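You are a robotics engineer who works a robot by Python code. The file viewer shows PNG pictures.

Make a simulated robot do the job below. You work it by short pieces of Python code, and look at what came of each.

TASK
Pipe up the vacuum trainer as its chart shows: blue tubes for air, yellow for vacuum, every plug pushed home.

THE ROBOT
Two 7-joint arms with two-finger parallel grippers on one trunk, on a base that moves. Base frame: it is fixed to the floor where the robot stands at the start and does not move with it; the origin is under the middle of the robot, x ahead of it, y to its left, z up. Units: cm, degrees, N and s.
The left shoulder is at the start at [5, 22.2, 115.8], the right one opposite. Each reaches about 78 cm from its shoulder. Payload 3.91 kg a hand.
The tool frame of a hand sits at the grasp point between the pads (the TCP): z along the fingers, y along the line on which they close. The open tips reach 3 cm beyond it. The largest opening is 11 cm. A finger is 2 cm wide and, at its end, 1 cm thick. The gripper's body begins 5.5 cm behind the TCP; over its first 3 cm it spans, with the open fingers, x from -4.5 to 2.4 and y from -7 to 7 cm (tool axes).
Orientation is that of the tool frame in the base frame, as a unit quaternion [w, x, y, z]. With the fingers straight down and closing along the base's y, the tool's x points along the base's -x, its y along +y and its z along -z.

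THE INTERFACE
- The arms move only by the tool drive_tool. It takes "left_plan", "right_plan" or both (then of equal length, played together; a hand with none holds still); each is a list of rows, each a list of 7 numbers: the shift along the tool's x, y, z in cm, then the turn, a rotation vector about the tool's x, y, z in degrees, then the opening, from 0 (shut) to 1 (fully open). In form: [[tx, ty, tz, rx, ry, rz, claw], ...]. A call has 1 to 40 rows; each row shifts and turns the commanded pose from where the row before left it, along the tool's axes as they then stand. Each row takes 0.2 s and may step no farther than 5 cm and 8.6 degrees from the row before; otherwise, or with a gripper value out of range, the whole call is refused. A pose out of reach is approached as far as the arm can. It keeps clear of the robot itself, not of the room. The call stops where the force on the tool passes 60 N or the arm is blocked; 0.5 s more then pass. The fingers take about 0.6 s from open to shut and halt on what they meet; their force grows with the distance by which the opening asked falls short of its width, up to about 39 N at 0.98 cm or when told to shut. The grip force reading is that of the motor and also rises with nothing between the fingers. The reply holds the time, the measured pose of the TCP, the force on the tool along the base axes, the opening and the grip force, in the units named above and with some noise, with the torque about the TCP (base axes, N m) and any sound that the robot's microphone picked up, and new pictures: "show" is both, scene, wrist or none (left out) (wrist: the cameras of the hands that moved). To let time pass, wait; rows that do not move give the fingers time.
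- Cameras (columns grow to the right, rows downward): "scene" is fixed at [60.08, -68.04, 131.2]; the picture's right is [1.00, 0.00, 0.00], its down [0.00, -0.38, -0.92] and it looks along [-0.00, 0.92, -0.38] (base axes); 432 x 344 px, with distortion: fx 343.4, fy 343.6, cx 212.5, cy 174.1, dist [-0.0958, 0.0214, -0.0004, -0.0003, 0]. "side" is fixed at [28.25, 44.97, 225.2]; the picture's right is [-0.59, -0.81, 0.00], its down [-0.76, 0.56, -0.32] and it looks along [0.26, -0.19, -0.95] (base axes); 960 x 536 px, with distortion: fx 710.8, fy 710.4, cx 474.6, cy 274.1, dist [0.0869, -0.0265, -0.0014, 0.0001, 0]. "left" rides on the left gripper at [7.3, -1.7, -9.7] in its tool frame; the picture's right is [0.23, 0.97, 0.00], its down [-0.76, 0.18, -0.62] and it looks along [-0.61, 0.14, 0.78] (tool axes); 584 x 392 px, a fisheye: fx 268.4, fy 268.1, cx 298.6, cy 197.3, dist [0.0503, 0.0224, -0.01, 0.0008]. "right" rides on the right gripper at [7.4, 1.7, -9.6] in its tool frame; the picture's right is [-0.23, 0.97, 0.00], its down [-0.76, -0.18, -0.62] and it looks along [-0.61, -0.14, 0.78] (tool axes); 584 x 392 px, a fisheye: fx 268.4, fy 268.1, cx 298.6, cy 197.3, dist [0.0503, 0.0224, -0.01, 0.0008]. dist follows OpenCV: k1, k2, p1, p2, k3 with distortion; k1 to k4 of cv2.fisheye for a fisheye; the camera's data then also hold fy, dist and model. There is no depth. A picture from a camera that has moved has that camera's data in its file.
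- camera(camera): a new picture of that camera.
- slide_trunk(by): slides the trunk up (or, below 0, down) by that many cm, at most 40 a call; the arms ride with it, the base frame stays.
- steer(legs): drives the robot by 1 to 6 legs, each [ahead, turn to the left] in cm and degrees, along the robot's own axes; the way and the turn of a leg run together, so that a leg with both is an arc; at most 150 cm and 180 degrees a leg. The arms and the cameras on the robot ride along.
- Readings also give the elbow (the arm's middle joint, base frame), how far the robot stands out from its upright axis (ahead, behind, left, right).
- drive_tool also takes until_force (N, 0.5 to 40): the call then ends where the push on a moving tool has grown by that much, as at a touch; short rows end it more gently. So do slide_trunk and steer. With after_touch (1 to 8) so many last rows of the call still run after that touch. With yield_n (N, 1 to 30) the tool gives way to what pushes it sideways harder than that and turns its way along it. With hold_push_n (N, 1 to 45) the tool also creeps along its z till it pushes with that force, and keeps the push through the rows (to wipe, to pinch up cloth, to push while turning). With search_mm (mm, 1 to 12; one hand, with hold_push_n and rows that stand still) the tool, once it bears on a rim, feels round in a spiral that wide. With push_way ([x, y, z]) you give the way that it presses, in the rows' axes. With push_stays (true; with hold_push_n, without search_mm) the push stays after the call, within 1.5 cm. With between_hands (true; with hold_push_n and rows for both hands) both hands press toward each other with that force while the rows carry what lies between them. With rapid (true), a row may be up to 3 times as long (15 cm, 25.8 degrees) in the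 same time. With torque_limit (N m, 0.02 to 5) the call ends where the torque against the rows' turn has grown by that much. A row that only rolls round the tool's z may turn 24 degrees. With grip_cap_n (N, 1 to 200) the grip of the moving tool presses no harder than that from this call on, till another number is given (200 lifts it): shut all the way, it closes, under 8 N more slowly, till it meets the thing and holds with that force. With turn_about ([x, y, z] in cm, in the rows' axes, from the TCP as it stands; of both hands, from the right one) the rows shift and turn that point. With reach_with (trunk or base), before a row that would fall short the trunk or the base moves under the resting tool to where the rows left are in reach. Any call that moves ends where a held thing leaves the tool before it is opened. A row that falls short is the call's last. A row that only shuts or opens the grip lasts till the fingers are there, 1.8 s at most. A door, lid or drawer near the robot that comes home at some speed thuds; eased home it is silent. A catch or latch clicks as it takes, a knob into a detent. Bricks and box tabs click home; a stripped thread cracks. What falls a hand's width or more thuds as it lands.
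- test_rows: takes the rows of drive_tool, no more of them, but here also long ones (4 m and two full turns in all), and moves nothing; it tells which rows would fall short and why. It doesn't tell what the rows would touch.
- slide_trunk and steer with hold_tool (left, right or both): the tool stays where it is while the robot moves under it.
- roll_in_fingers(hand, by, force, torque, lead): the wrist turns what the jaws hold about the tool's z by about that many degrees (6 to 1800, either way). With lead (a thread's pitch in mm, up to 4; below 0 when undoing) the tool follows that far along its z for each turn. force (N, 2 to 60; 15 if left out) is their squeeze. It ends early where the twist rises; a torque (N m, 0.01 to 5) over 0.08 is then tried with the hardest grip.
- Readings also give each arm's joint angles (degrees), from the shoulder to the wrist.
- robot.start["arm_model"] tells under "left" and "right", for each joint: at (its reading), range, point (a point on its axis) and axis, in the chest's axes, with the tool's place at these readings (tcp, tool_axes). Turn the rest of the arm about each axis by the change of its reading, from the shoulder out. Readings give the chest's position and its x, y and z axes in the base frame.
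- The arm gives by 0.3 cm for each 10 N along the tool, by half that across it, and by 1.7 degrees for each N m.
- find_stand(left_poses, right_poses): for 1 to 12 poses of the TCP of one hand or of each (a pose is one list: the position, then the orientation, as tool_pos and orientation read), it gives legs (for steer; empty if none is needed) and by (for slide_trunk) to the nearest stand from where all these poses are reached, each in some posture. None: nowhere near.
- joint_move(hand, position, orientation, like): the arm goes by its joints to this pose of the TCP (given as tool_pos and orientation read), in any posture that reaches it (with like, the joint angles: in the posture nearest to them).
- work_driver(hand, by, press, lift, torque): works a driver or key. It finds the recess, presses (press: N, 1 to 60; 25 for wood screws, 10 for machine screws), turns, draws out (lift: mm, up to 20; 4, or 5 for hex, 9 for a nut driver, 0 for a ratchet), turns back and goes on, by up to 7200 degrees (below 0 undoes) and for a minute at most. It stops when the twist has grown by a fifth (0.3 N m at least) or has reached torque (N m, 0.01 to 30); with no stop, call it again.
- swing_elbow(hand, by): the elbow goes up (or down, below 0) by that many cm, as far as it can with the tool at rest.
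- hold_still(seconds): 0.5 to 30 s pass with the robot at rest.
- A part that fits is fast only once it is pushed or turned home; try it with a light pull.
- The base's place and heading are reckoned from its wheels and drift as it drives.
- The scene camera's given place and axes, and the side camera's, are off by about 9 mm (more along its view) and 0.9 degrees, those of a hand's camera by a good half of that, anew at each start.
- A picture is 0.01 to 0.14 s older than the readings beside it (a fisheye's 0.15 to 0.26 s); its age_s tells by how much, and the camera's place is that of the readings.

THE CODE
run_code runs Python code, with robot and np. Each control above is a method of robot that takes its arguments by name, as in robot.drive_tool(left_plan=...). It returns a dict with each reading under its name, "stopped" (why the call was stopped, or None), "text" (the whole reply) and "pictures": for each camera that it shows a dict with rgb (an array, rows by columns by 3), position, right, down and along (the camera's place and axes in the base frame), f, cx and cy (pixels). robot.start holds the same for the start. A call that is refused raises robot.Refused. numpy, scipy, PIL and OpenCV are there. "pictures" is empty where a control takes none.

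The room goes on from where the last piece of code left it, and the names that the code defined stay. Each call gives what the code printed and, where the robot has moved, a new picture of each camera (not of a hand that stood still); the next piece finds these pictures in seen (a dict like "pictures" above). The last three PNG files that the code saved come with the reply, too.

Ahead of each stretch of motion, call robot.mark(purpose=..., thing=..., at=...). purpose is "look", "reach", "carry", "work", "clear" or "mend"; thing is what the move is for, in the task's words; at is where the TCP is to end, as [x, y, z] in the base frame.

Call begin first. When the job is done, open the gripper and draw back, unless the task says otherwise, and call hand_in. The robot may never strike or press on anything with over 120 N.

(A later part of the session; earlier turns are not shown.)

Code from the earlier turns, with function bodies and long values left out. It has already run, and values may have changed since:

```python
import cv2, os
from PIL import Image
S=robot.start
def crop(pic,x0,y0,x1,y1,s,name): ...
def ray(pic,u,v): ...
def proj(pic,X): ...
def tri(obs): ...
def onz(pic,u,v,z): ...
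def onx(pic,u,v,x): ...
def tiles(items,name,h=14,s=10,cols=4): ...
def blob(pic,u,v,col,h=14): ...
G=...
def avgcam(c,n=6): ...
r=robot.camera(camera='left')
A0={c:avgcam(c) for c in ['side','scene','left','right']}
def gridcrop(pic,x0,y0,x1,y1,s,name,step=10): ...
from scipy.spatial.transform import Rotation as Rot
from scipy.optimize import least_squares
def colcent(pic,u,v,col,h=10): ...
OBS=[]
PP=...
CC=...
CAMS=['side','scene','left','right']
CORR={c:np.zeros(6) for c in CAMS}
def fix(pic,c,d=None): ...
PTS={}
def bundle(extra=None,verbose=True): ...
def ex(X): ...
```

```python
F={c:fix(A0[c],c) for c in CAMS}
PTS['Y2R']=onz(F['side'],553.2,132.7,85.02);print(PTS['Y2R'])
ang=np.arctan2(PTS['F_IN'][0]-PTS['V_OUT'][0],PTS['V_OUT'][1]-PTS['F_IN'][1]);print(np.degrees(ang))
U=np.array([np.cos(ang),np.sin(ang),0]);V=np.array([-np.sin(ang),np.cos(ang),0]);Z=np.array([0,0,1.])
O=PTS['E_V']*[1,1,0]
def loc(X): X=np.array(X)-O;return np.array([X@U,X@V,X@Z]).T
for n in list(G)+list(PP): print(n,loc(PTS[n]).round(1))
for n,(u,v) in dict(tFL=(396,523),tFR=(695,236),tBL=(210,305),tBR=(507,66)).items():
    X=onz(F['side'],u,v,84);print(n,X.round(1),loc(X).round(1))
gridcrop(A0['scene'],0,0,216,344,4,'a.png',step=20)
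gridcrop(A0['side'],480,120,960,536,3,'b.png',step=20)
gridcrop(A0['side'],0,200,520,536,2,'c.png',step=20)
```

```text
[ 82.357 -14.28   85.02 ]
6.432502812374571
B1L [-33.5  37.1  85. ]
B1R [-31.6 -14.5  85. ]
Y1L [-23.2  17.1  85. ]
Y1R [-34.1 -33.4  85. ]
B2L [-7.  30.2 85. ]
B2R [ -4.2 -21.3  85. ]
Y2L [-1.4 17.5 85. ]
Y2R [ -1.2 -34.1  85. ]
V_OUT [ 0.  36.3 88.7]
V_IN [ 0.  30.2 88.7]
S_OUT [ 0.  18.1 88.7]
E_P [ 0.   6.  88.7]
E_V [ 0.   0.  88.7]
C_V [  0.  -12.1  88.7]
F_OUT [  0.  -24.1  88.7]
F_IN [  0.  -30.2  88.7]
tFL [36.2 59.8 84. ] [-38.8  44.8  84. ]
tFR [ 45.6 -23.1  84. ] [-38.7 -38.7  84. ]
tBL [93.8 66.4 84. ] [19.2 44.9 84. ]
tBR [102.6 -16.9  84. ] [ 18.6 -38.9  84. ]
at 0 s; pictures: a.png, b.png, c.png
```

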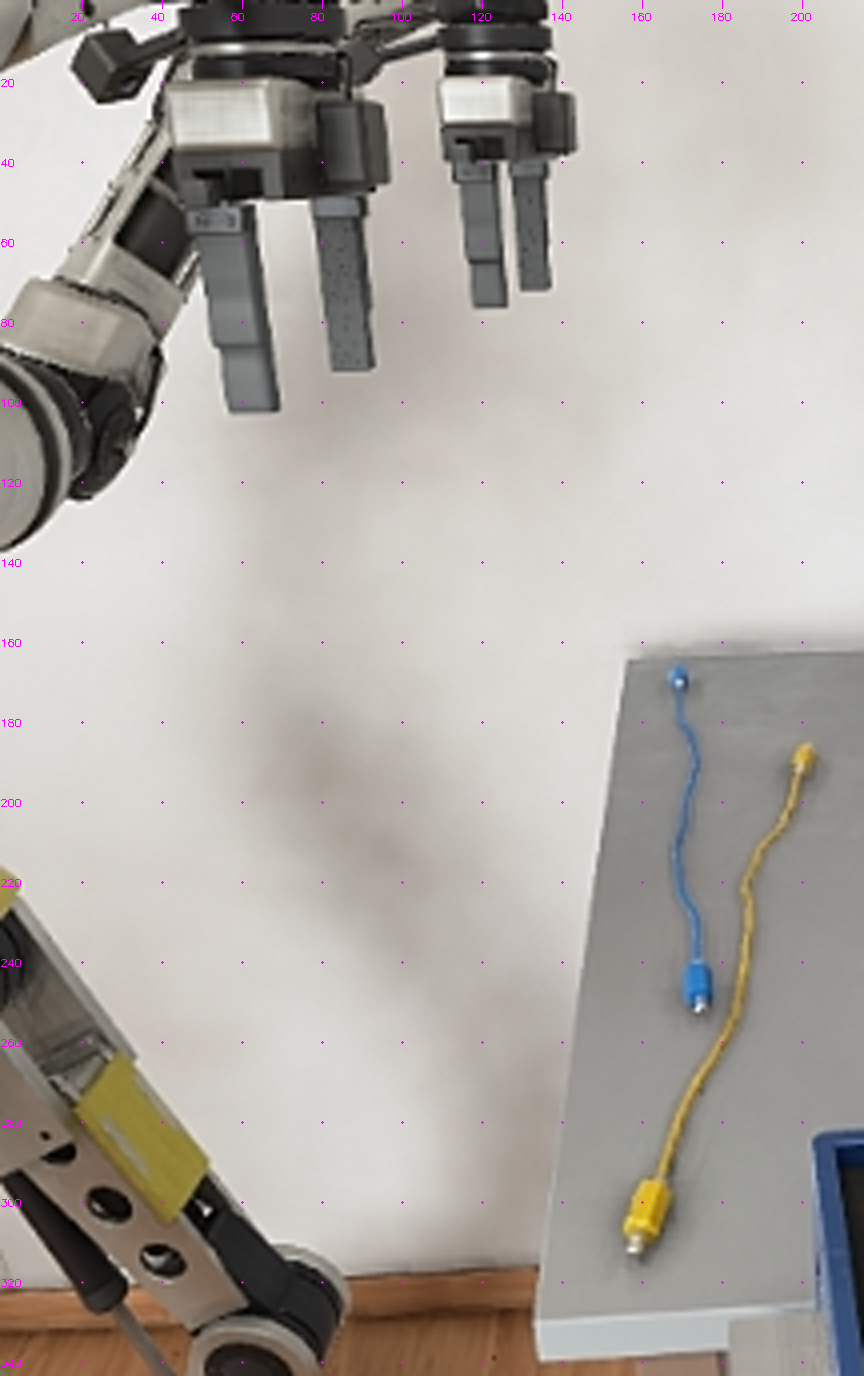

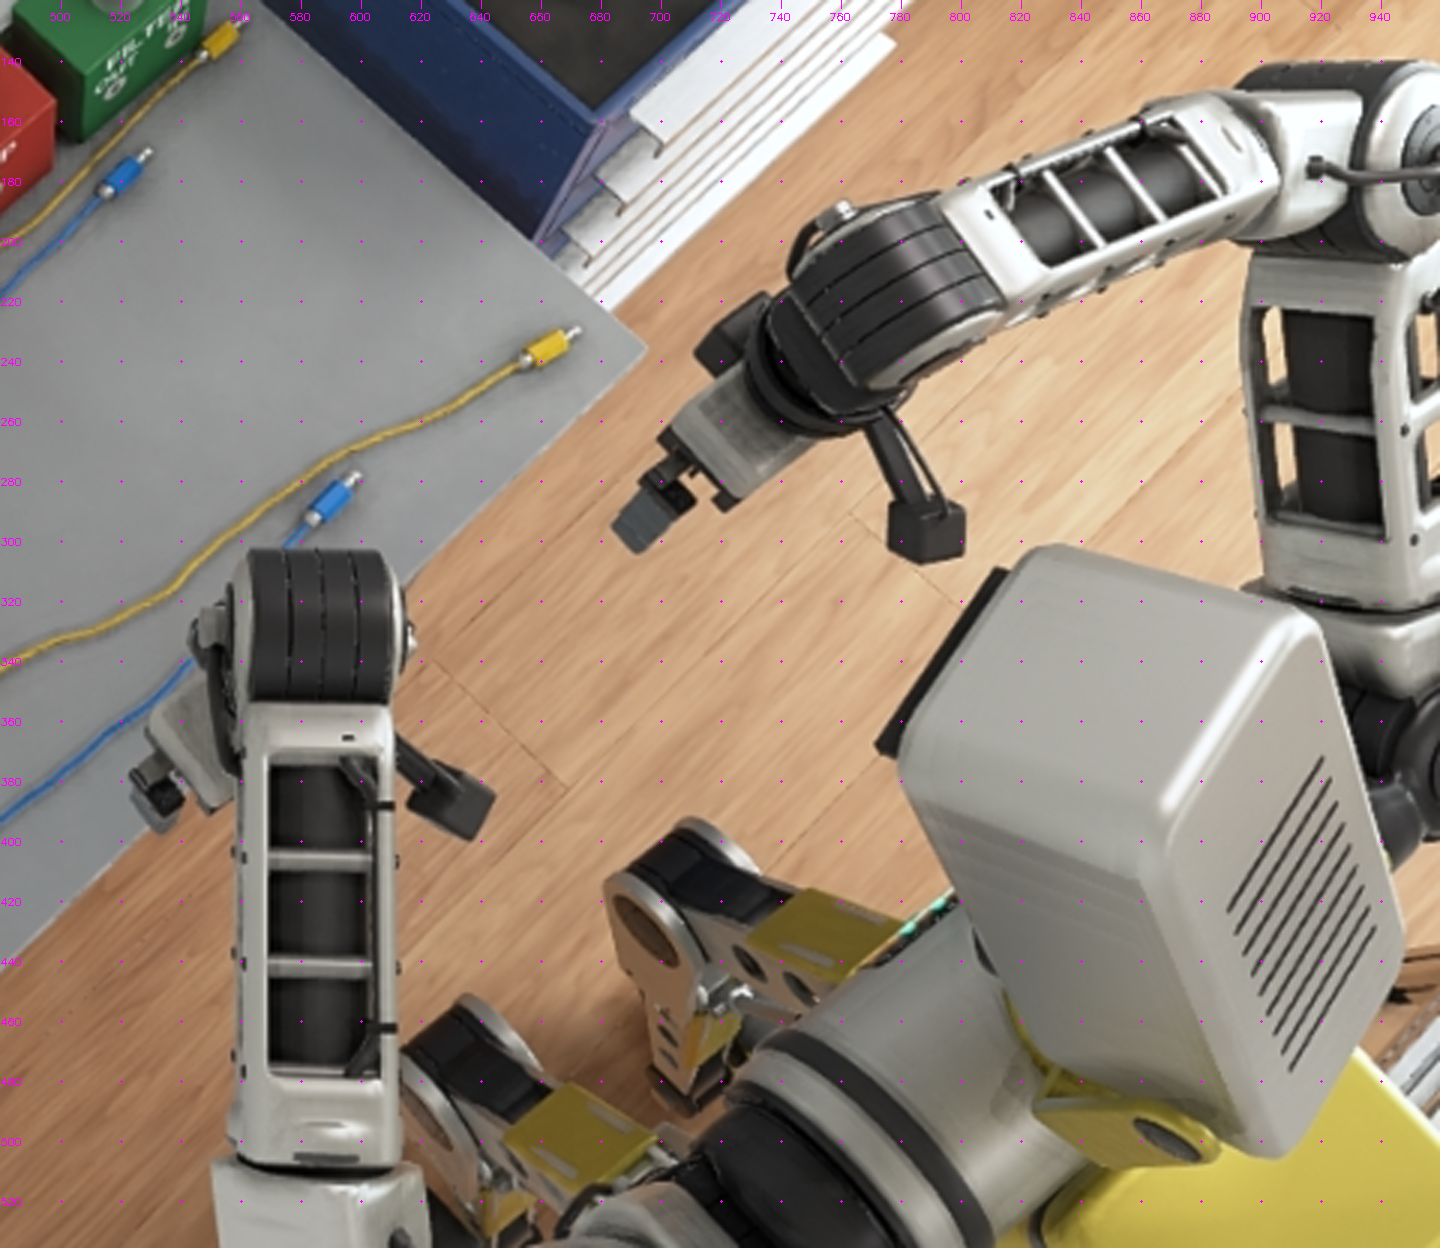

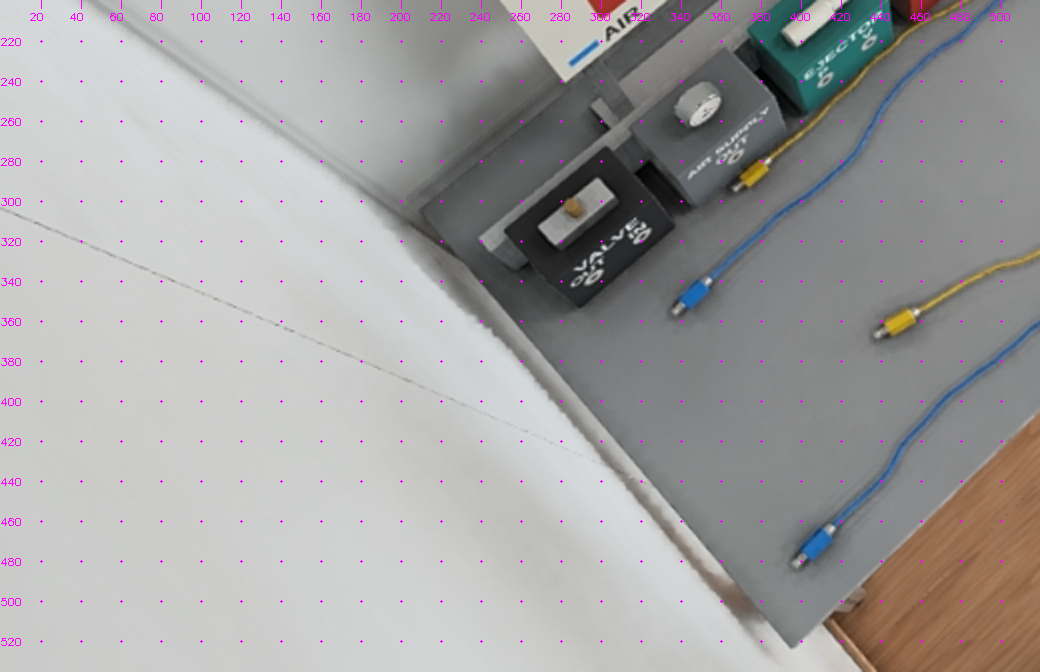

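```python
def topview(pic,z,u0=-45,u1=12,v0=-45,v1=50,s=12,grid=True):
    us=np.arange(u1,u0,-1/s);vs=np.arange(v1,v0,-1/s)
    VV,UU=np.meshgrid(vs,us)
    X=O+UU[...,None]*U+VV[...,None]*V+z*Z
    uv=proj(pic,X.reshape(-1,3)).reshape(*UU.shape,2).astype(np.float32)
    im=cv2.remap(pic['rgb'],uv[...,0],uv[...,1],cv2.INTER_CUBIC)
    if grid:
        st=5 if s<30 else 1
        for u in range(int(np.ceil(u0/st))*st,int(u1)+1,st):
            cv2.putText(im,str(u),(0,int((u1-u)*s)+4),cv2.FONT_HERSHEY_SIMPLEX,.4,(255,0,255),1)
            for v in range(int(np.ceil(v0/st))*st,int(v1)+1,st):
                cv2.circle(im,(int((v1-v)*s),int((u1-u)*s)),1,(255,0,255),-1)
        for v in range(int(np.ceil(v0/st))*st,int(v1)+1,st):
            cv2.putText(im,str(v),(int((v1-v)*s)-8,12),cv2.FONT_HERSHEY_SIMPLEX,.4,(255,0,255),1)
    return im
Image.fromarray(topview(F['side'],84.4,s=14)).save('a.png')
X,e=tri([(F['side'],676,158),(F['scene'],204,283.5)]);print('cart corner',X,loc(X),e)
for uv in [(20,331),(120,326)]: print('skirt',loc(onz(F['scene'],*uv,0)))
print('skirt side',loc(onz(F['side'],425,522,0)))
X,e=tri([(F['side'],705,418),(F['scene'],70,330)]);print('knee',X,e)
def Rq(q): return Rot.from_quat([q[1],q[2],q[3],q[0]]).as_matrix()
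Rr=Rq(S['right_orientation']);pr=np.array(S['right_tool_pos'])
def intool(pic,u,v,R,p,ax,val):
    o,d=ray(pic,u,v);o=R.T@(o-p);d=R.T@d;return o+d*(val-o[ax])/d[ax]
for uv in [(107,305),(128,252),(528,250),(503,190),(208,157),(401,116),(412,112),(198,158)]:
    print(uv,intool(F['right'],*uv,Rr,pr,0,2.4).round(2),intool(F['right'],*uv,Rr,pr,2,-5.5).round(2),intool(F['right'],*uv,Rr,pr,2,3).round(2))
gridcrop(A0['right'],90,90,560,330,3,'b.png',step=20)
gridcrop(A0['scene'],10,0,160,110,8,'c.png',step=10)
```

```text
cart corner [ 58.42  -25.37   96.201] [-26.229 -42.398  96.201] [0.37, 0.37]
skirt [-111.744   45.404    0.   ]
skirt [-62.545  45.368   0.   ]
skirt side [-38.678  46.336   0.   ]
knee [18.356 -4.347 62.354] [3.99, 3.99]
(107, 305) [ 2.4  -5.25 -7.04] [-0.2  -8.84 -5.5 ] [-14.5  -28.62   3.  ]
(128, 252) [ 2.4  -5.49 -4.98] [ 2.91 -4.75 -5.5 ] [ -5.48 -16.75   3.  ]
(528, 250) [ 2.4   5.65 -7.09] [-0.31  7.9  -5.5 ] [-14.85  19.93   3.  ]
(503, 190) [ 2.4   6.19 -5.06] [ 2.84  5.78 -5.5 ] [-5.7  13.78  3.  ]
(208, 157) [ 2.4  -3.85  0.43] [ 5.21 -0.76 -5.5 ] [ 1.18 -5.19  3.  ]
(401, 116) [2.4  4.91 0.48] [ 5.22  3.   -5.5 ] [1.21 5.72 3.  ]
(412, 112) [2.4  5.5  0.71] [ 5.27  3.21 -5.5 ] [1.34 6.34 3.  ]
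(198, 158) [ 2.4  -4.45  0.6 ] [ 5.25 -0.98 -5.5 ] [ 1.28 -5.82  3.  ]
at 0 s; pictures: a.png, b.png, c.png
```

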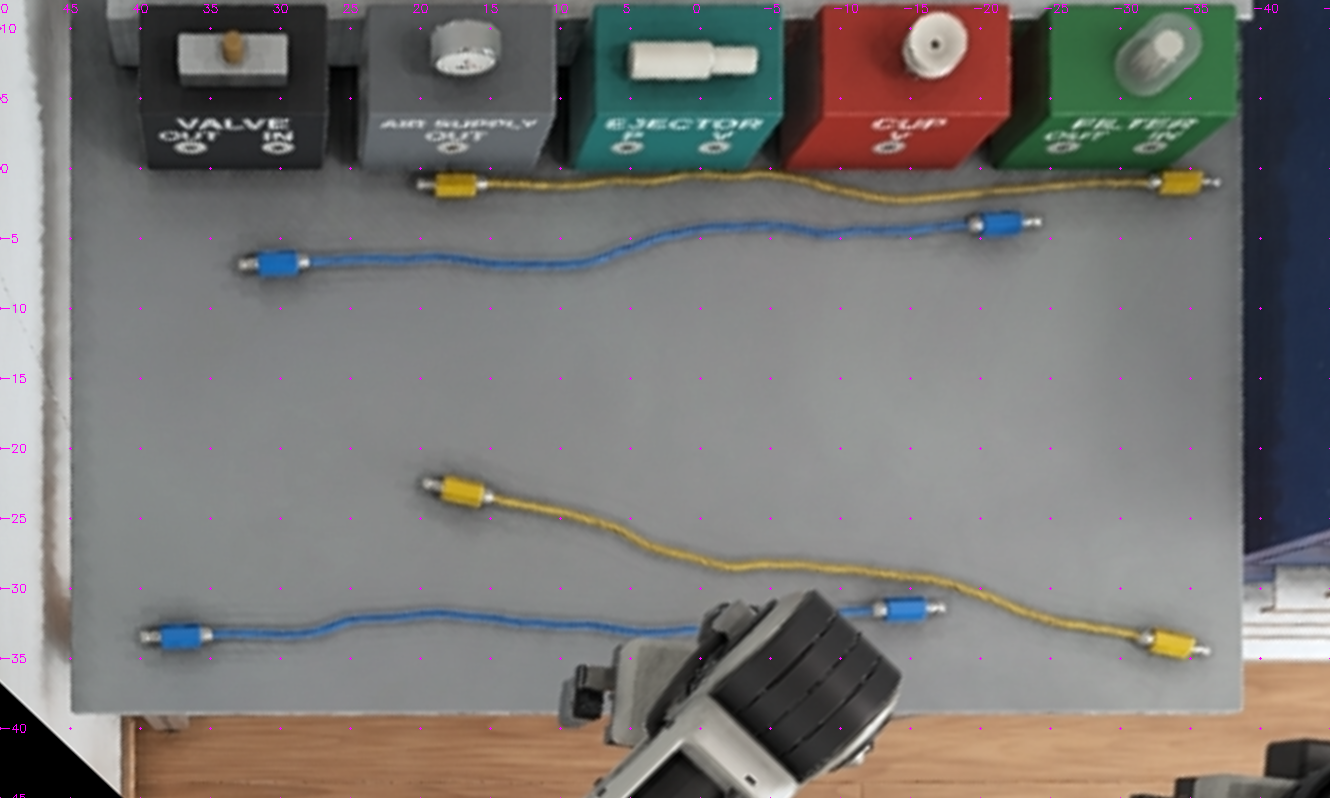

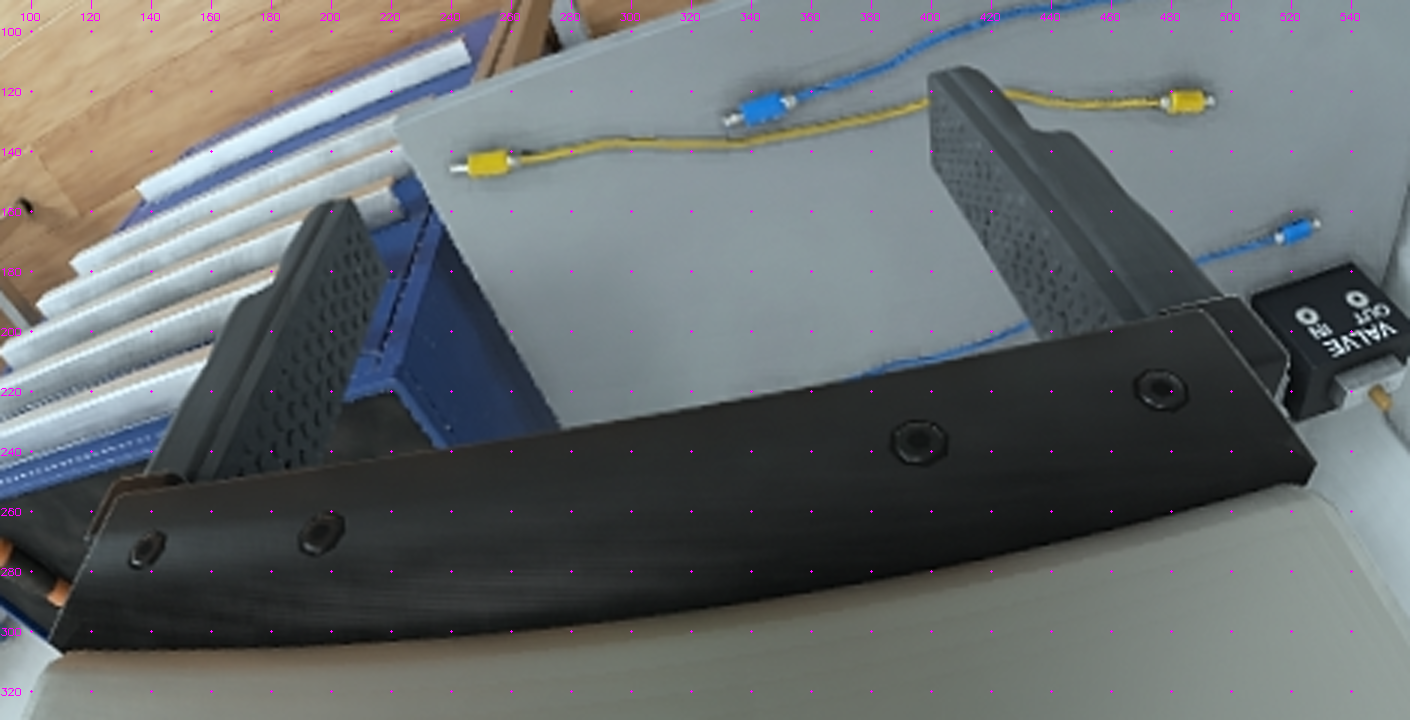

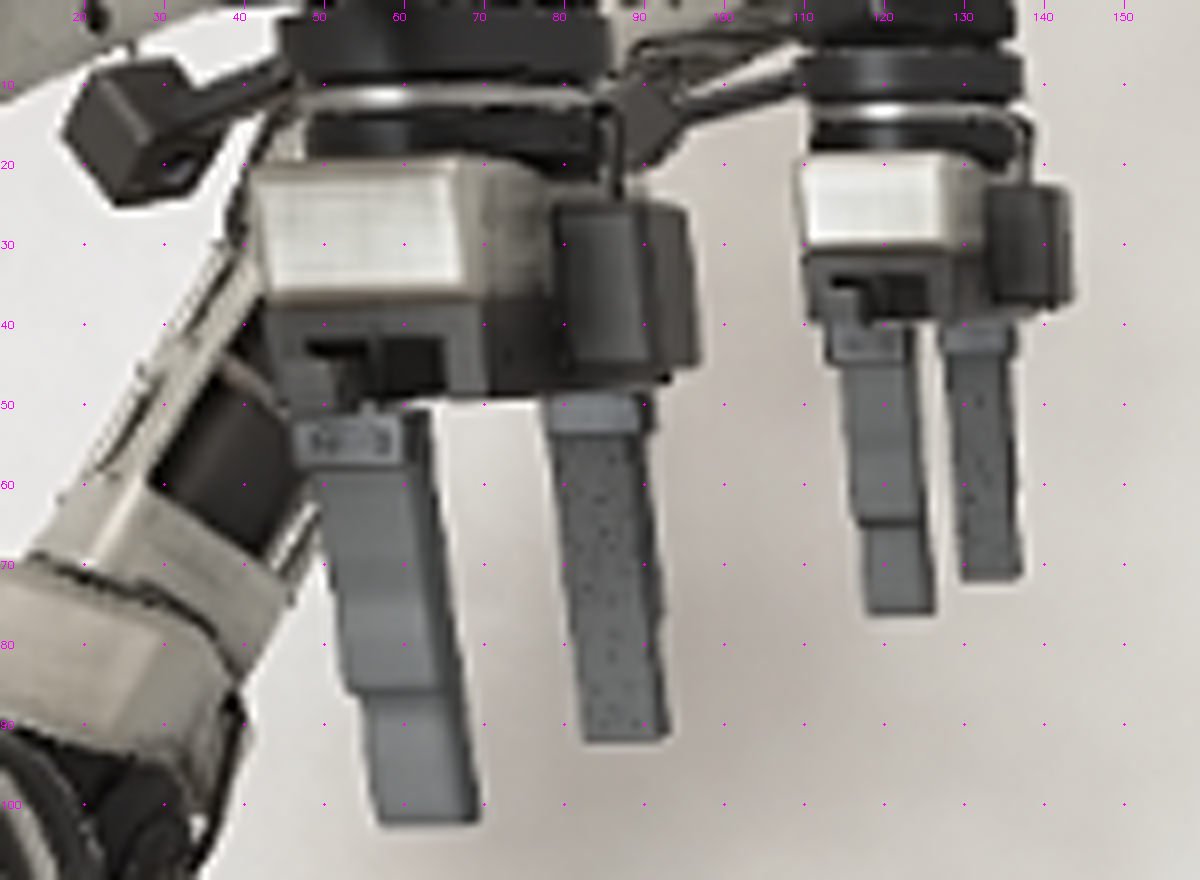

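```python
AM=S['arm_model']
def fk(h,q,chest=np.array([0.08,-0.02,115.82]),Rc=np.eye(3)):
    m=AM[h];R=np.eye(3);t=np.zeros(3);pts=[];axs=[]
    for i in range(7):
        p=np.array(m['point'][i]);a=np.array(m['axis'][i]);a=a/np.linalg.norm(a)
        pts.append(R@p+t);axs.append(R@a)
        Ri=Rot.from_rotvec(a*np.radians(q[i]-m['at'][i])).as_matrix()
        t=R@(p-Ri@p)+t;R=R@Ri
    tcp=R@np.array(m['tcp'])+t;Rt=R@np.array(m['tool_axes']).T
    return chest+Rc@tcp,Rc@Rt,chest+np.array(pts)@Rc.T,np.array(axs)@Rc.T
def ikstep(h,q,p,R,chest,Rc=np.eye(3),n=30,w=None,cent=0.0):
    q=np.array(q,float);rg=np.array(AM[h]['range'])
    for it in range(n):
        t,Rt,pts,axs=fk(h,q,chest,Rc)
        e=np.r_[(p-t)/30,Rot.from_matrix(R@Rt.T).as_rotvec()]
        if np.linalg.norm(e)<1e-3: break
        J=np.vstack([np.cross(axs,t-pts).T/30,axs.T])
        Jp=J.T@np.linalg.inv(J@J.T+1e-3*np.eye(6))
        dq=Jp@e
        dq*=min(1,.3/np.abs(dq).max())
        q=np.clip(q+np.degrees(dq),rg[:,0],rg[:,1])
    return q,np.linalg.norm(e)
def Rtool(yaw,pitch=20,roll=0):
    # yaw: direction of the plug's nose from U towards V; pitch: lean back over the tube; roll about the nose (+ = top leans to the right of the nose)
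    n=np.cos(np.radians(yaw))*U+np.sin(np.radians(yaw))*V;l=np.cross(Z,n)
    c,s=np.cos(np.radians(pitch)),np.sin(np.radians(pitch))
    z=s*n-c*Z;x=np.cross(l,z)
    return Rot.from_rotvec(n*np.radians(roll)).as_matrix()@np.array([x,l,z]).T
def W(u,v,z): return O+u*U+v*V+z*Z
def quat(R):
    q=Rot.from_matrix(R).as_quat();return [float(q[3]),float(q[0]),float(q[1]),float(q[2])]
LP={'B2L':(W(-7,29,87.3),Rtool(90)),'V_IN':(W(-2.5,30.2,91),Rtool(0)),'B2R':(W(-6,-20,87.3),Rtool(-90)),'S_OUT':(W(-2.5,18,91),Rtool(0)),
'B1L':(W(-33.5,36,87.3),Rtool(90)),'V_OUT':(W(-2.5,36.3,91),Rtool(0,20,8)),'B1R':(W(-31.6,-13.5,87.3),Rtool(-90)),'E_P':(W(-2.5,6,91),Rtool(0)),
'Y1L':(W(-23,16,87.3),Rtool(80)),'E_V':(W(-2.5,0,91),Rtool(0)),'C_V':(W(-2.5,-12,91),Rtool(0))}
RP={'sweep':(W(-6.3,-19.7,87.1),Rtool(-90,0)),'sweep2':(W(-6.3,-19.7,87.1),Rtool(90,0)),'F_IN':(W(-2.5,-30.2,91),Rtool(0)),'F_OUT':(W(-2.5,-24,91),Rtool(0)),'Y1R':(W(-34,-32.4,87.3),Rtool(-100)),'C_V':(W(-2.5,-12,91),Rtool(0)),'E_V':(W(-2.5,0,91),Rtool(0)),'Y2L':(W(-8,4,87.3),Rtool(60)),'B2R':(W(-6,-20,87.3),Rtool(-90)),'Y1L':(W(-23,16,87.3),Rtool(80))}
for dx in (18,22):
  ch=np.array([dx,0,115.8]);print('dx',dx)
  for h,PS in (('left',LP),('right',RP)):
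    sh=ch+np.array(AM[h]['point'][1])
    print(h,{n:round(float(np.linalg.norm(p-19*R[:,2]-sh)),1) for n,(p,R) in PS.items()})
print(robot.find_stand(left_poses=[list(map(float,p))+quat(R) for p,R in LP.values()],right_poses=[list(map(float,RP[n][0]))+quat(RP[n][1]) for n in ['sweep','F_IN','F_OUT','Y1R','C_V']])['text'])
gridcrop(A0['left'],100,0,460,110,4,'a.png',step=20)
gridcrop(A0['right'],200,0,560,130,4,'b.png',step=20)
gridcrop(A0['side'],590,380,800,536,6,'c.png',step=20)
```

```text
dx 18
left {'B2L': 52.1, 'V_IN': 52.2, 'B2R': 55.9, 'S_OUT': 48.5, 'B1L': 32.4, 'V_OUT': 53.8, 'B1R': 31.1, 'E_P': 47.7, 'Y1L': 33.7, 'E_V': 48.4, 'C_V': 52.0}
right {'sweep': 57.8, 'sweep2': 57.8, 'F_IN': 52.8, 'F_OUT': 53.7, 'Y1R': 31.5, 'C_V': 57.5, 'E_V': 63.3, 'Y2L': 61.1, 'B2R': 60.2, 'Y1L': 59.1}
dx 22
left {'B2L': 48.5, 'V_IN': 48.8, 'B2R': 52.2, 'S_OUT': 44.7, 'B1L': 30.1, 'V_OUT': 50.6, 'B1R': 27.8, 'E_P': 43.7, 'Y1L': 30.0, 'E_V': 44.5, 'C_V': 48.2}
right {'sweep': 54.1, 'sweep2': 54.1, 'F_IN': 48.9, 'F_OUT': 50.0, 'Y1R': 28.2, 'C_V': 54.1, 'E_V': 60.3, 'Y2L': 58.1, 'B2R': 56.7, 'Y1L': 57.1}
legs: [[0.0, 18.4], [23.72, 0.0], [0.0, -18.4]]
by: -10.0
at 0 s; pictures: scene, side, a.png, b.png, c.png
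```

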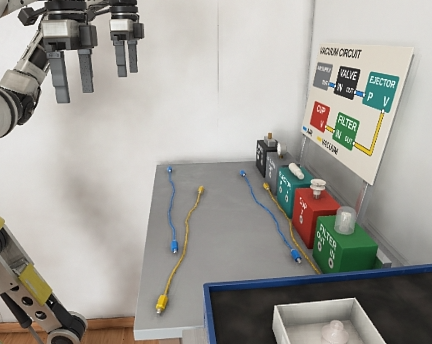

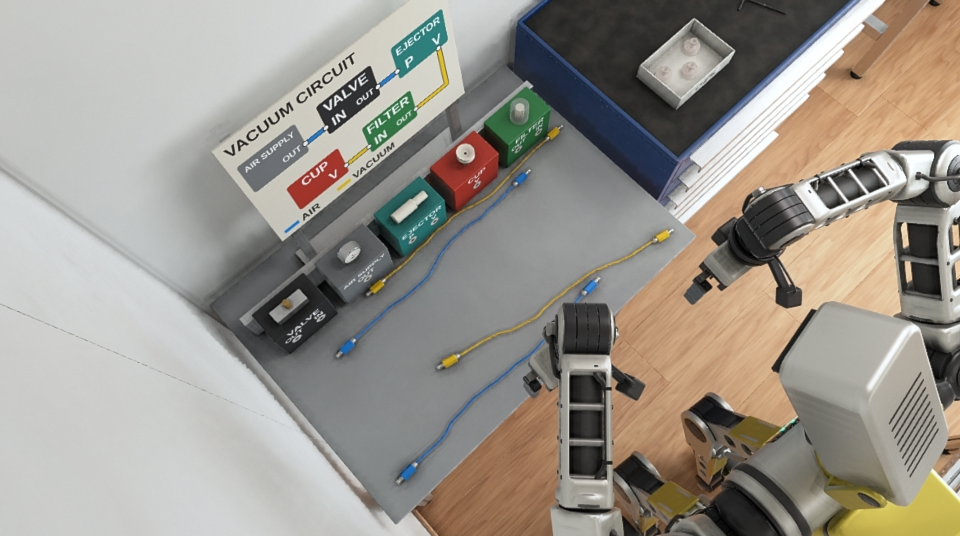

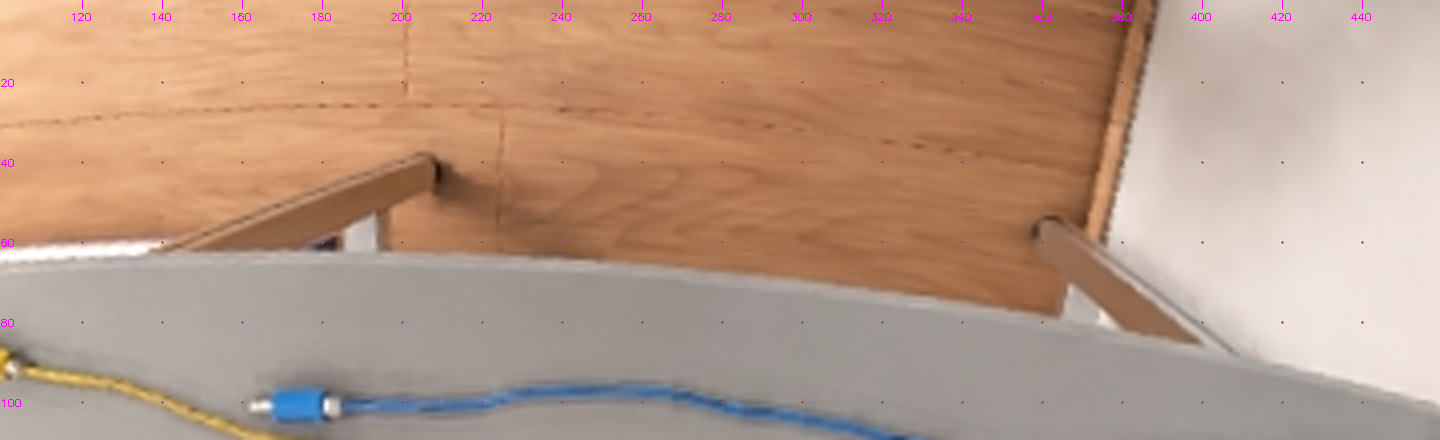

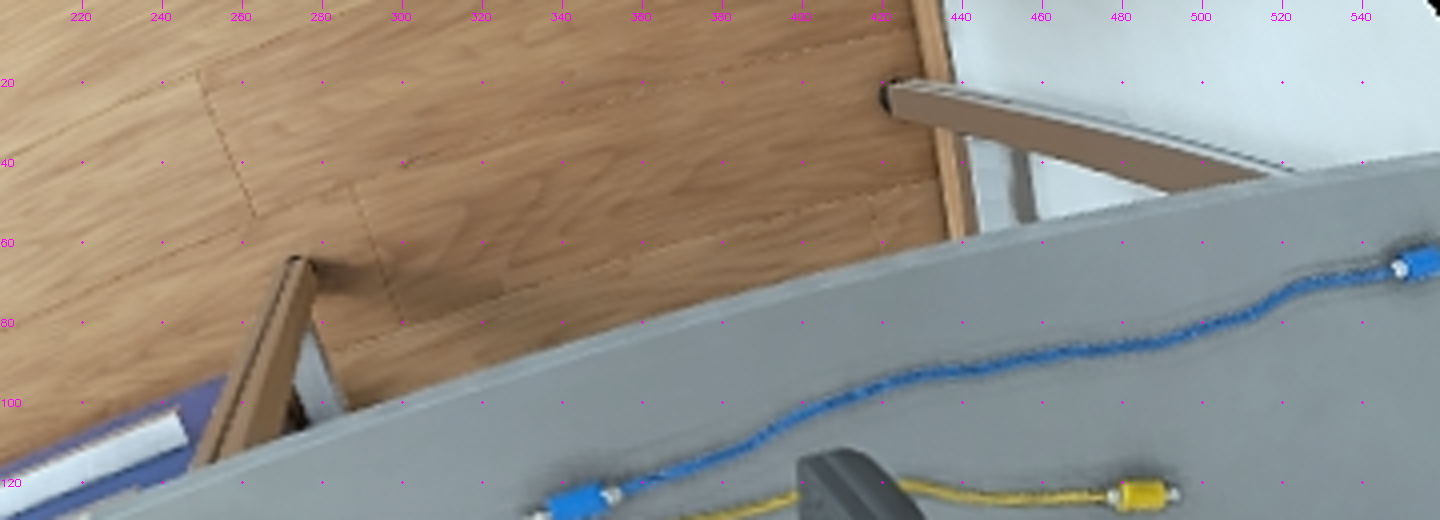

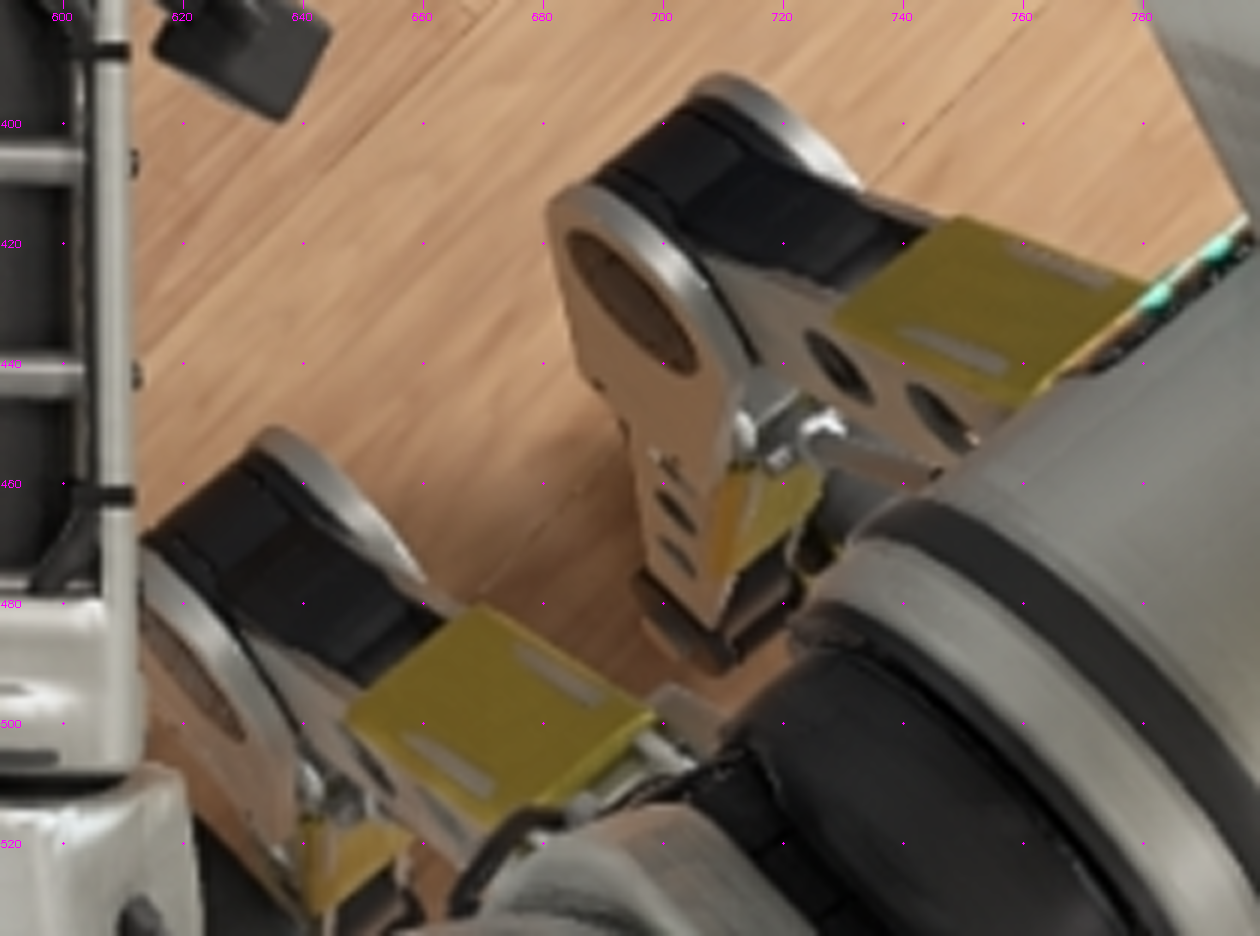

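```python
print('leg R',onz(F['left'],207,42,0),onz(F['right'],274,66,0),'leg L',onz(F['left'],361,57,0))
for z in (40,45,50,55): print(z,onz(F['side'],706,392,z).round(1),onz(F['side'],683,412,z).round(1),onz(F['scene'],60,340,z).round(1), onz(F['scene'],87,322,z).round(1))
from scipy.spatial.transform import Slerp
def interp(p0,R0,p1,R1,n):
    sl=Slerp([0,1],Rot.from_matrix([R0,R1]))
    return [(p0+(p1-p0)*t,sl(t).as_matrix()) for t in np.linspace(0,1,n+1)[1:]]
def simseq(h,q,seq,ch,PS):
    q=np.array(q,float)
    for n in seq:
        p0,R0,_,_=fk(h,q,ch);p1,R1=PS[n];worst=0;vm=-99
        for p,R in interp(p0,R0,p1,R1,15):
            q,e=ikstep(h,q,p,R,ch);worst=max(worst,e);vm=max(vm,loc(fk(h,q,ch)[2][3])[1])
        print(n,q.round(0),'elbow',loc(fk(h,q,ch)[2][3]).round(0),'err %.3f'%worst,'max v %.0f'%vm)
    return q
ch=np.array([22,0,115.8])
simseq('left',S['left_joint angles'],list(LP),ch,LP)
simseq('right',S['right_joint angles'],['sweep','F_OUT','Y1R','F_IN'],ch,RP)
simseq('right',S['right_joint angles'],['sweep2','F_OUT','Y1R','F_IN'],ch,RP)
```

```text
leg R [ 50.771 -17.959   0.   ] [ 50.133 -19.577   0.   ] leg L [42.02  56.341  0.   ]
40 [ 17.5 -17.7  40. ] [17.1 -9.6 40. ] [ 8.5 12.7 40. ] [14.9 20.9 40. ]
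45 [ 17.8 -16.   45. ] [17.4 -8.1 45. ] [11.3  8.3 45. ] [17.4 16.1 45. ]
50 [ 18.  -14.3  50. ] [17.7 -6.6 50. ] [14.1  3.9 50. ] [19.8 11.2 50. ]
55 [ 18.3 -12.6  55. ] [18.  -5.1 55. ] [17.  -0.5 55. ] [22.3  6.4 55. ]
B2L [-65. 138.  18.  77. 107. -54. 117.] elbow [-29.  26. 124.] err 0.000 max v 29
V_IN [-63. 119.  32.  75. 109. -43.  11.] elbow [-35.  32. 121.] err 0.000 max v 32
B2R [-66. 147.  52.  79. 126. -40. -37.] elbow [-27.  21. 125.] err 0.844 max v 32
S_OUT [-54. 144.  12.  89. 120. -26.  30.] elbow [-30.  23. 128.] err 0.000 max v 23
B1L [-19. 131. -45. 126.  63. -30. 148.] elbow [-42.  31. 133.] err 0.002 max v 31
V_OUT [-59. 124.  17.  69. 117. -37.   3.] elbow [-34.  31. 123.] err 0.001 max v 31
B1R [-66. 147.  49. 133.  63. -37.  35.] elbow [-27.  21. 125.] err 0.349 max v 32
E_P [-66. 144.  39.  91.  91. -43.  60.] elbow [-27.  22. 124.] err 0.002 max v 25
Y1L [-57. 129.  24. 126.  74. -65. 158.] elbow [-32.  29. 125.] err 0.000 max v 29
E_V [-66. 147.  45.  90.  90. -47.  67.] elbow [-27.  21. 125.] err 0.167 max v 28
C_V [-66. 147.  55.  86.  86. -55.  79.] elbow [-27.  20. 125.] err 0.637 max v 21
sweep [  89.    0. -113.   53.  104.  -72.  134.] elbow [-27. -37. 115.] err 0.000 max v -37
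F_OUT [  97.   12. -116.   71.   87.  -57.   57.] elbow [-28. -43. 118.] err 0.000 max v -38
Y1R [  52.   36.  -77.  131.   60. -115.  172.] elbow [-39. -54. 101.] err 0.211 max v -44
F_IN [ 77.  24. -82.  75.  63. -75.  46.] elbow [-31. -49. 110.] err 0.000 max v -49
sweep2 [ 82.   2. -98.  53.  89. -79. -45.] elbow [-28. -38. 112.] err 0.000 max v -38
F_OUT [ 86.  15. -97.  71.  72. -69.  55.] elbow [-29. -45. 113.] err 0.000 max v -39
Y1R [  52.   36.  -77.  131.   60. -115.  172.] elbow [-39. -54. 101.] err 0.211 max v -46
F_IN [ 77.  24. -82.  75.  63. -75.  46.] elbow [-31. -49. 110.] err 0.000 max v -49
at 0 s; pictures: none, as the robot has not moved
```

```python
def Rz(a): return Rot.from_euler('z',a,degrees=True).as_matrix()
def stand(d,a):
    t=np.radians(a);return np.array([d*np.sin(t)/t,d*(1-np.cos(t))/t,115.8]),Rz(a)
def simseq(h,q,seq,ch,Rc,PS):
    q=np.array(q,float)
    for n in seq:
        p0,R0,_,_=fk(h,q,ch,Rc);p1,R1=PS[n];worst=0;vm=-99
        for p,R in interp(p0,R0,p1,R1,15):
            q,e=ikstep(h,q,p,R,ch,Rc);worst=max(worst,e);vm=max(vm,loc(fk(h,q,ch,Rc)[2][3])[1])
        print(n,q.round(0),'elbow',loc(fk(h,q,ch,Rc)[2][3]).round(0),'err %.3f'%worst,'max v %.0f'%vm)
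    return q
ch,Rc=stand(22,-13);print(ch)
q0=np.array(S['left_joint angles'])
p0,R0,_,_=fk('left',q0,ch,Rc);print('start',loc(p0))
rng=np.random.default_rng(0)
for tp,tR in [(W(-18,15,108),Rtool(30,10)),(W(-22,12,112),Rtool(10,10))]:
  sols=[]
  for k in range(25):
    qi=np.array([rng.uniform(60,165),rng.uniform(10,80),rng.uniform(-140,-40),100,rng.uniform(40,160),-90,rng.uniform(-20,100)])
    q,e=ikstep('left',qi,tp,tR,ch,Rc,n=60)
    if e<2e-3 and q[1]<88:
        dev=0;vm=-99;zm=999
        for t in np.linspace(0,1,21):
            p,R,pts,_=fk('left',q0+(q-q0)*t,ch,Rc)
            s=np.clip((p-p0)@(tp-p0)/((tp-p0)@(tp-p0)),0,1);dev=max(dev,np.linalg.norm(p-p0-s*(tp-p0)))
            vm=max(vm,loc(np.vstack([pts,p]))[:,1].max());zm=min(zm,p[2])
        sols.append((round(dev,1),round(vm,1),round(zm),q.round(0),loc(fk('left',q,ch,Rc)[2][3]).round(0)))
  for s_ in sorted(sols,key=lambda s:s[3][0])[::2]: print(s_)
  print()
ALL=dict(LP);ALL.update(RP)
simseq('left',[120,55,-110,100,110,-80,60],['B2L','V_IN','B2R','S_OUT','sweep','F_OUT','Y2L','E_V','Y1L','C_V','Y1R','F_IN','B1R','E_P','B1L','V_OUT'],ch,Rc,ALL)
```

```text
[ 21.812  -2.485 115.8  ]
start [-17.098  -5.052 125.848]


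B2L [ 109.   82. -133.   84.   76.  -74.  116.] elbow [-33.  29. 116.] err 0.000 max v 30
V_IN [ 116.   92. -129.   80.   88.  -58.    8.] elbow [-37.  32. 115.] err 0.000 max v 32
B2R [  95.   34. -119.   83.  109.  -47.  -31.] elbow [-19.  10. 117.] err 0.000 max v 32
S_OUT [ 122.   84. -137.   96.   79.  -57.   35.] elbow [-34.  30. 117.] err 0.000 max v 30
sweep [  98.   22. -123.   76.  106.  -63.  -23.] elbow [-18.   3. 119.] err 0.000 max v 29
F_OUT [ 107.   12. -133.   77.   96.  -53.   83.] elbow [-19.  -1. 123.] err 0.000 max v 4
Y2L [ 116.   49. -147.  106.   81.  -64.  135.] elbow [-23.  18. 123.] err 0.001 max v 18
E_V [ 121.   52. -146.  103.   81.  -48.   71.] elbow [-24.  19. 124.] err 0.001 max v 19
Y1L [ 123.  100. -146.  134.   56.  -92.  140.] elbow [-40.  32. 112.] err 0.001 max v 32
C_V [ 108.   36. -130.   95.   82.  -56.   81.] elbow [-20.  11. 122.] err 0.001 max v 32
Y1R [ 104.    3. -123.  115.   75.  -38.   37.] elbow [-20.  -6. 122.] err 0.000 max v 11
F_IN [  99.    4. -122.   63.   93.  -62.   80.] elbow [-20.  -6. 119.] err 0.000 max v -2
B1R [ 112.   38. -145.  143.   47.  -37.   48.] elbow [-20.  12. 123.] err 0.000 max v 12
E_P [ 121.   65. -144.  103.   79.  -52.   60.] elbow [-27.  24. 122.] err 0.001 max v 26
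B1L [ 115.  147. -116.  123.   47.  -92.   89.] elbow [-62.  28. 105.] err 0.005 max v 32
V_OUT [ 120.   92. -133.   72.   84.  -58.    1.] elbow [-37.  32. 115.] err 0.000 max v 33
at 0 s; pictures: none, as the robot has not moved
```

```python
def manifold(h,p,R,ch,Rc,n=40,seed=0):
    rng=np.random.default_rng(seed);rg=np.array(AM[h]['range']);out=[]
    for k in range(n):
        qi=np.array([rng.uniform(-40,150),rng.uniform(0,140),rng.uniform(-120,120),90,rng.uniform(-140,140),rng.uniform(-80,80),rng.uniform(-120,120)])
        q,e=ikstep(h,qi,p,R,ch,Rc,n=40)
        if e<2e-3: out.append(q)
    return out
import time
t0=time.time()
ch,Rc=stand(22,-13)
for n in ['B2L','V_OUT','B1L','Y1L','B1R','sweep']:
    ms=manifold('left',*ALL[n],ch,Rc,n=30)
    print(n,len(ms))
    for q in sorted([q for q in ms if q[5]<0],key=lambda q:(q[1]>90,q[0])): print('   ',q.round(0),loc(fk('left',q,ch,Rc)[2][3]).round(0))
print(time.time()-t0)
```

```text
B2L 19
    [  15.   42.   21.   84.   13. -111.   80.] [-34.  21.  95.]
    [ 27.  80. -37.  84.  64. -86. 112.] [-34.  30. 111.]
    [ 28.  81. -40.  84.  64. -85. 112.] [-34.  30. 111.]
    [ 30.  81. -42.  84.  64. -85. 112.] [-34.  30. 111.]
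    [ 62.   3.  79.  84. -70. -80.  28.] [-22.  -2. 102.]
    [ 74.   2.  92.  84. -82. -68.  25.] [-20.  -3. 107.]
    [  89.   83. -109.   84.   73.  -77.  115.] [-33.  30. 115.]
    [  98.    9.  120.   84. -114.  -42.   30.] [-19.  -0. 119.]
    [-54. 143. -25.  84. 145. -30.  95.] [-23.  15. 128.]
    [-45. 115.   1.  84.  96. -56. 117.] [-29.  26. 123.]
V_OUT 18
    [-21.  82.  17.  72.  76. -64.   0.] [-38.  31. 112.]
    [  7.  58.  27.  72.  43. -87. -14.] [-36.  27. 101.]
    [ 11.  54.  30.  72.  37. -90. -17.] [-35.  25. 100.]
    [ 40.  31.  56.  72. -10. -97. -48.] [-27.  14.  98.]
    [ 112.   32.  125.   72. -106.  -43.  -82.] [-20.  12. 124.]
    [ 129.   44.  141.   72. -148.  -27.  -62.] [-25.  19. 127.]
    [ 18.  93. -36.  72.  90. -54.   2.] [-37.  31. 117.]
    [ 18.  93. -37.  72.  89. -54.   2.] [-37.  31. 117.]
    [ 19.  93. -37.  72.  89. -54.   2.] [-37.  31. 117.]
    [ 52.  92. -68.  72.  87. -55.   2.] [-37.  31. 116.]
B1L 23
    [ 57.  12. 103. 123. -51. -85. -25.] [-23.   3. 100.]
    [ 82.  19. 111. 123. -60. -63. -40.] [-19.   6. 111.]
    [139.  41. 113. 123. -45. -15. -93.] [-27.  19. 131.]
    [ 155.   46.  110.  123.    4.  -10. -149.] [-32.  22. 133.]
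    [-14. 132. -74. 123.  38. -13. 172.] [-35.  24. 133.]
    [ -1. 130. -79. 123.  55. -20. 149.] [-39.  26. 133.]
    [  6. 129. -82. 123.  59. -24. 143.] [-41.  27. 133.]
    [ 34. 128. -94. 123.  64. -40. 126.] [-49.  30. 130.]
    [ 36. 128. -94. 123.  64. -40. 126.] [-49.  30. 129.]
    [  67.  132. -107.  123.   61.  -59.  113.] [-56.  32. 122.]
Y1L 17
    [122.  -2. 145. 134. -48. -14. -51.] [-23.  -5. 130.]
    [-29. 126. -17. 134.  68. -51. 162.] [-30.  24. 130.]
    [-24. 117. -18. 134.  67. -60. 157.] [-32.  27. 127.]
    [  5.  99. -36. 134.  62. -78. 148.] [-37.  31. 119.]
    [ 27.  96. -56. 134.  61. -82. 146.] [-38.  32. 118.]
    [ 41.  96. -70. 134.  60. -83. 145.] [-38.  32. 117.]
    [  76.   95. -103.  134.   59.  -86.  144.] [-39.  32. 116.]
B1R 8
    [  -2.   18.  -21.  143.   34. -114.  -26.] [-44.  12.  87.]
    [   2.   28.  -27.  143.   40. -108.  -17.] [-41.  15.  89.]
    [ 27.  51. -55. 143.  52. -86.   4.] [-31.  21.  98.]
    [ 29.  51. -57. 143.  52. -85.   5.] [-31.  21.  99.]
    [ 39.  55. -67. 143.  53. -79.  10.] [-29.  21. 102.]
    [ 47.  56. -76. 143.  54. -75.  13.] [-27.  21. 104.]
    [ 63.  57. -92. 143.  55. -68.  18.] [-25.  21. 108.]
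    [  72.   56. -102.  143.   55.  -64.   21.] [-24.  20. 110.]
sweep 12
    [  42.  -21.   13.   76.  -27. -113.  -77.] [-33. -13.  96.]
    [  49.   13.  -37.   76.   38. -110.  -38.] [-24.   1.  98.]
    [  59.   22.  -57.   76.   57. -100.  -29.] [-21.   5. 102.]
    [ 60.  23. -59.  76.  59. -99. -28.] [-21.   5. 103.]
    [ 60.  23. -60.  76.  59. -99. -28.] [-21.   5. 103.]
    [ 67.  26. -71.  76.  68. -93. -25.] [-20.   6. 106.]
    [ 67.  26. -71.  76.  68. -92. -25.] [-20.   6. 106.]
    [ 75.  27. -85.  76.  78. -85. -22.] [-19.   6. 109.]
    [  89.   26. -107.   76.   93.  -73.  -21.] [-18.   5. 115.]
5.392244815826416
at 0 s; pictures: none, as the robot has not moved
```

```python
ch,Rc=stand(22,-12)
pe=fk('left',q0,ch,Rc)[0]
robot.mark(purpose='reach',thing='far blue tube, left plug',at=[round(float(x),1) for x in pe])
r=robot.steer(legs=[[22,-12]]);print(r['text'])
ST=r
```

```text
t: 2.0
left_tool_pos: [62.69, 13.82, 125.84]
left_orientation: [0.0, 0.099, 0.995, 0.0]
left_contact_force: [0.0, -0.7, -1.1]
left_moment: [0.04, 0.01, 0.03]
left_opening: 10.97
left_grip_force: 0.1
left_joint angles: [-19.5, 139.7, 48.5, 92.9, 138.1, -101.4, 38.1]
left_elbow: [43.53, 34.29, 137.69]
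right_tool_pos: [54.4, -12.8, 124.48]
right_orientation: [0.0, 0.1, 0.995, 0.0]
right_contact_force: [0.1, -0.8, 0.2]
right_moment: [0.0, 0.06, -0.01]
right_opening: 11.01
right_grip_force: 0.0
right_joint angles: [126.8, 18.8, -81.0, 90.1, 126.7, -108.4, 80.3]
right_elbow: [43.06, -37.33, 133.04]
trunk travel left (down, up): [-40.0, 8.2]
robot x, y, heading: [21.6, -2.33, -11.5]
stands out: [41.8, 29.3, 47.8, 36.1]
chest position: [21.75, -2.45, 115.84]
chest axes: [[0.9798, -0.1999, -0.0003], [0.1999, 0.9798, 0.0001], [0.0003, -0.0002, 1.0]]
at 2 s; pictures: scene, right, left, side
```

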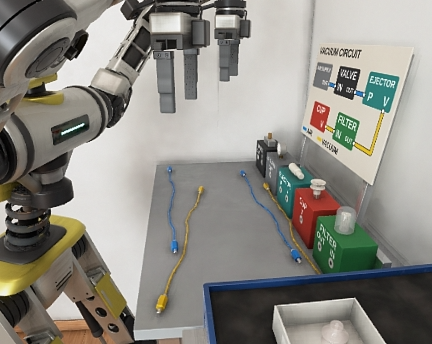

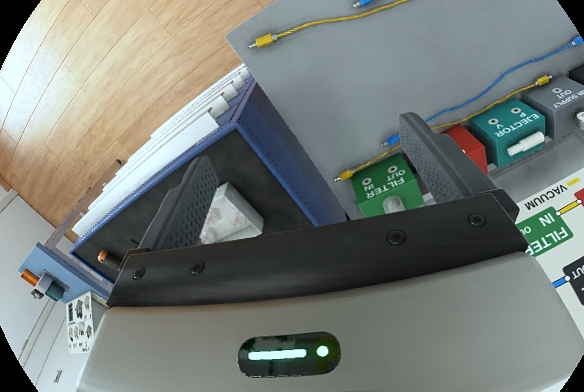

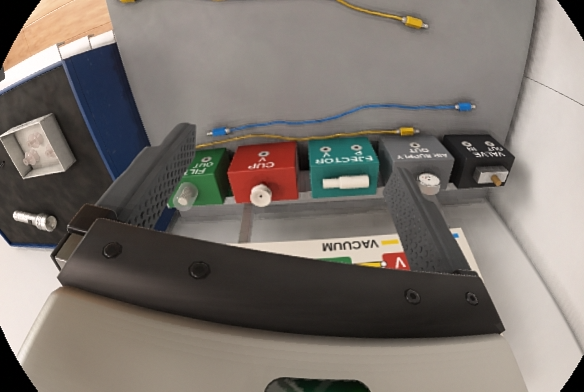

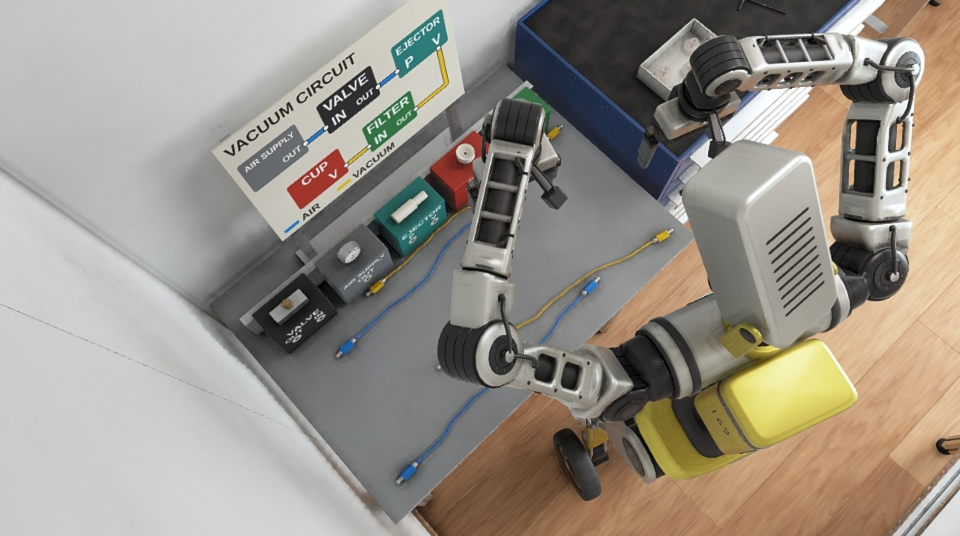

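```python
A1={c:avgcam(c) for c in ['left','right']}
def show_pred(pic,c,names,name,h=12,s=8,cols=7):
    p=fix(pic,c);it=[]
    for n in names:
        u,v=proj(p,PTS[n])[0]
        if 3<u<pic['rgb'].shape[1]-3 and 3<v<pic['rgb'].shape[0]-3: it.append((pic,u,v,'%s %.1f,%.1f'%(n,u,v)))
    tiles(it,name,h=h,s=s,cols=cols)
show_pred(A1['left'],'left',list(PP)+list(G),'a.png')
show_pred(A1['right'],'right',list(PP)+list(G),'b.png')
```

```text
at 2 s; pictures: a.png, b.png
```

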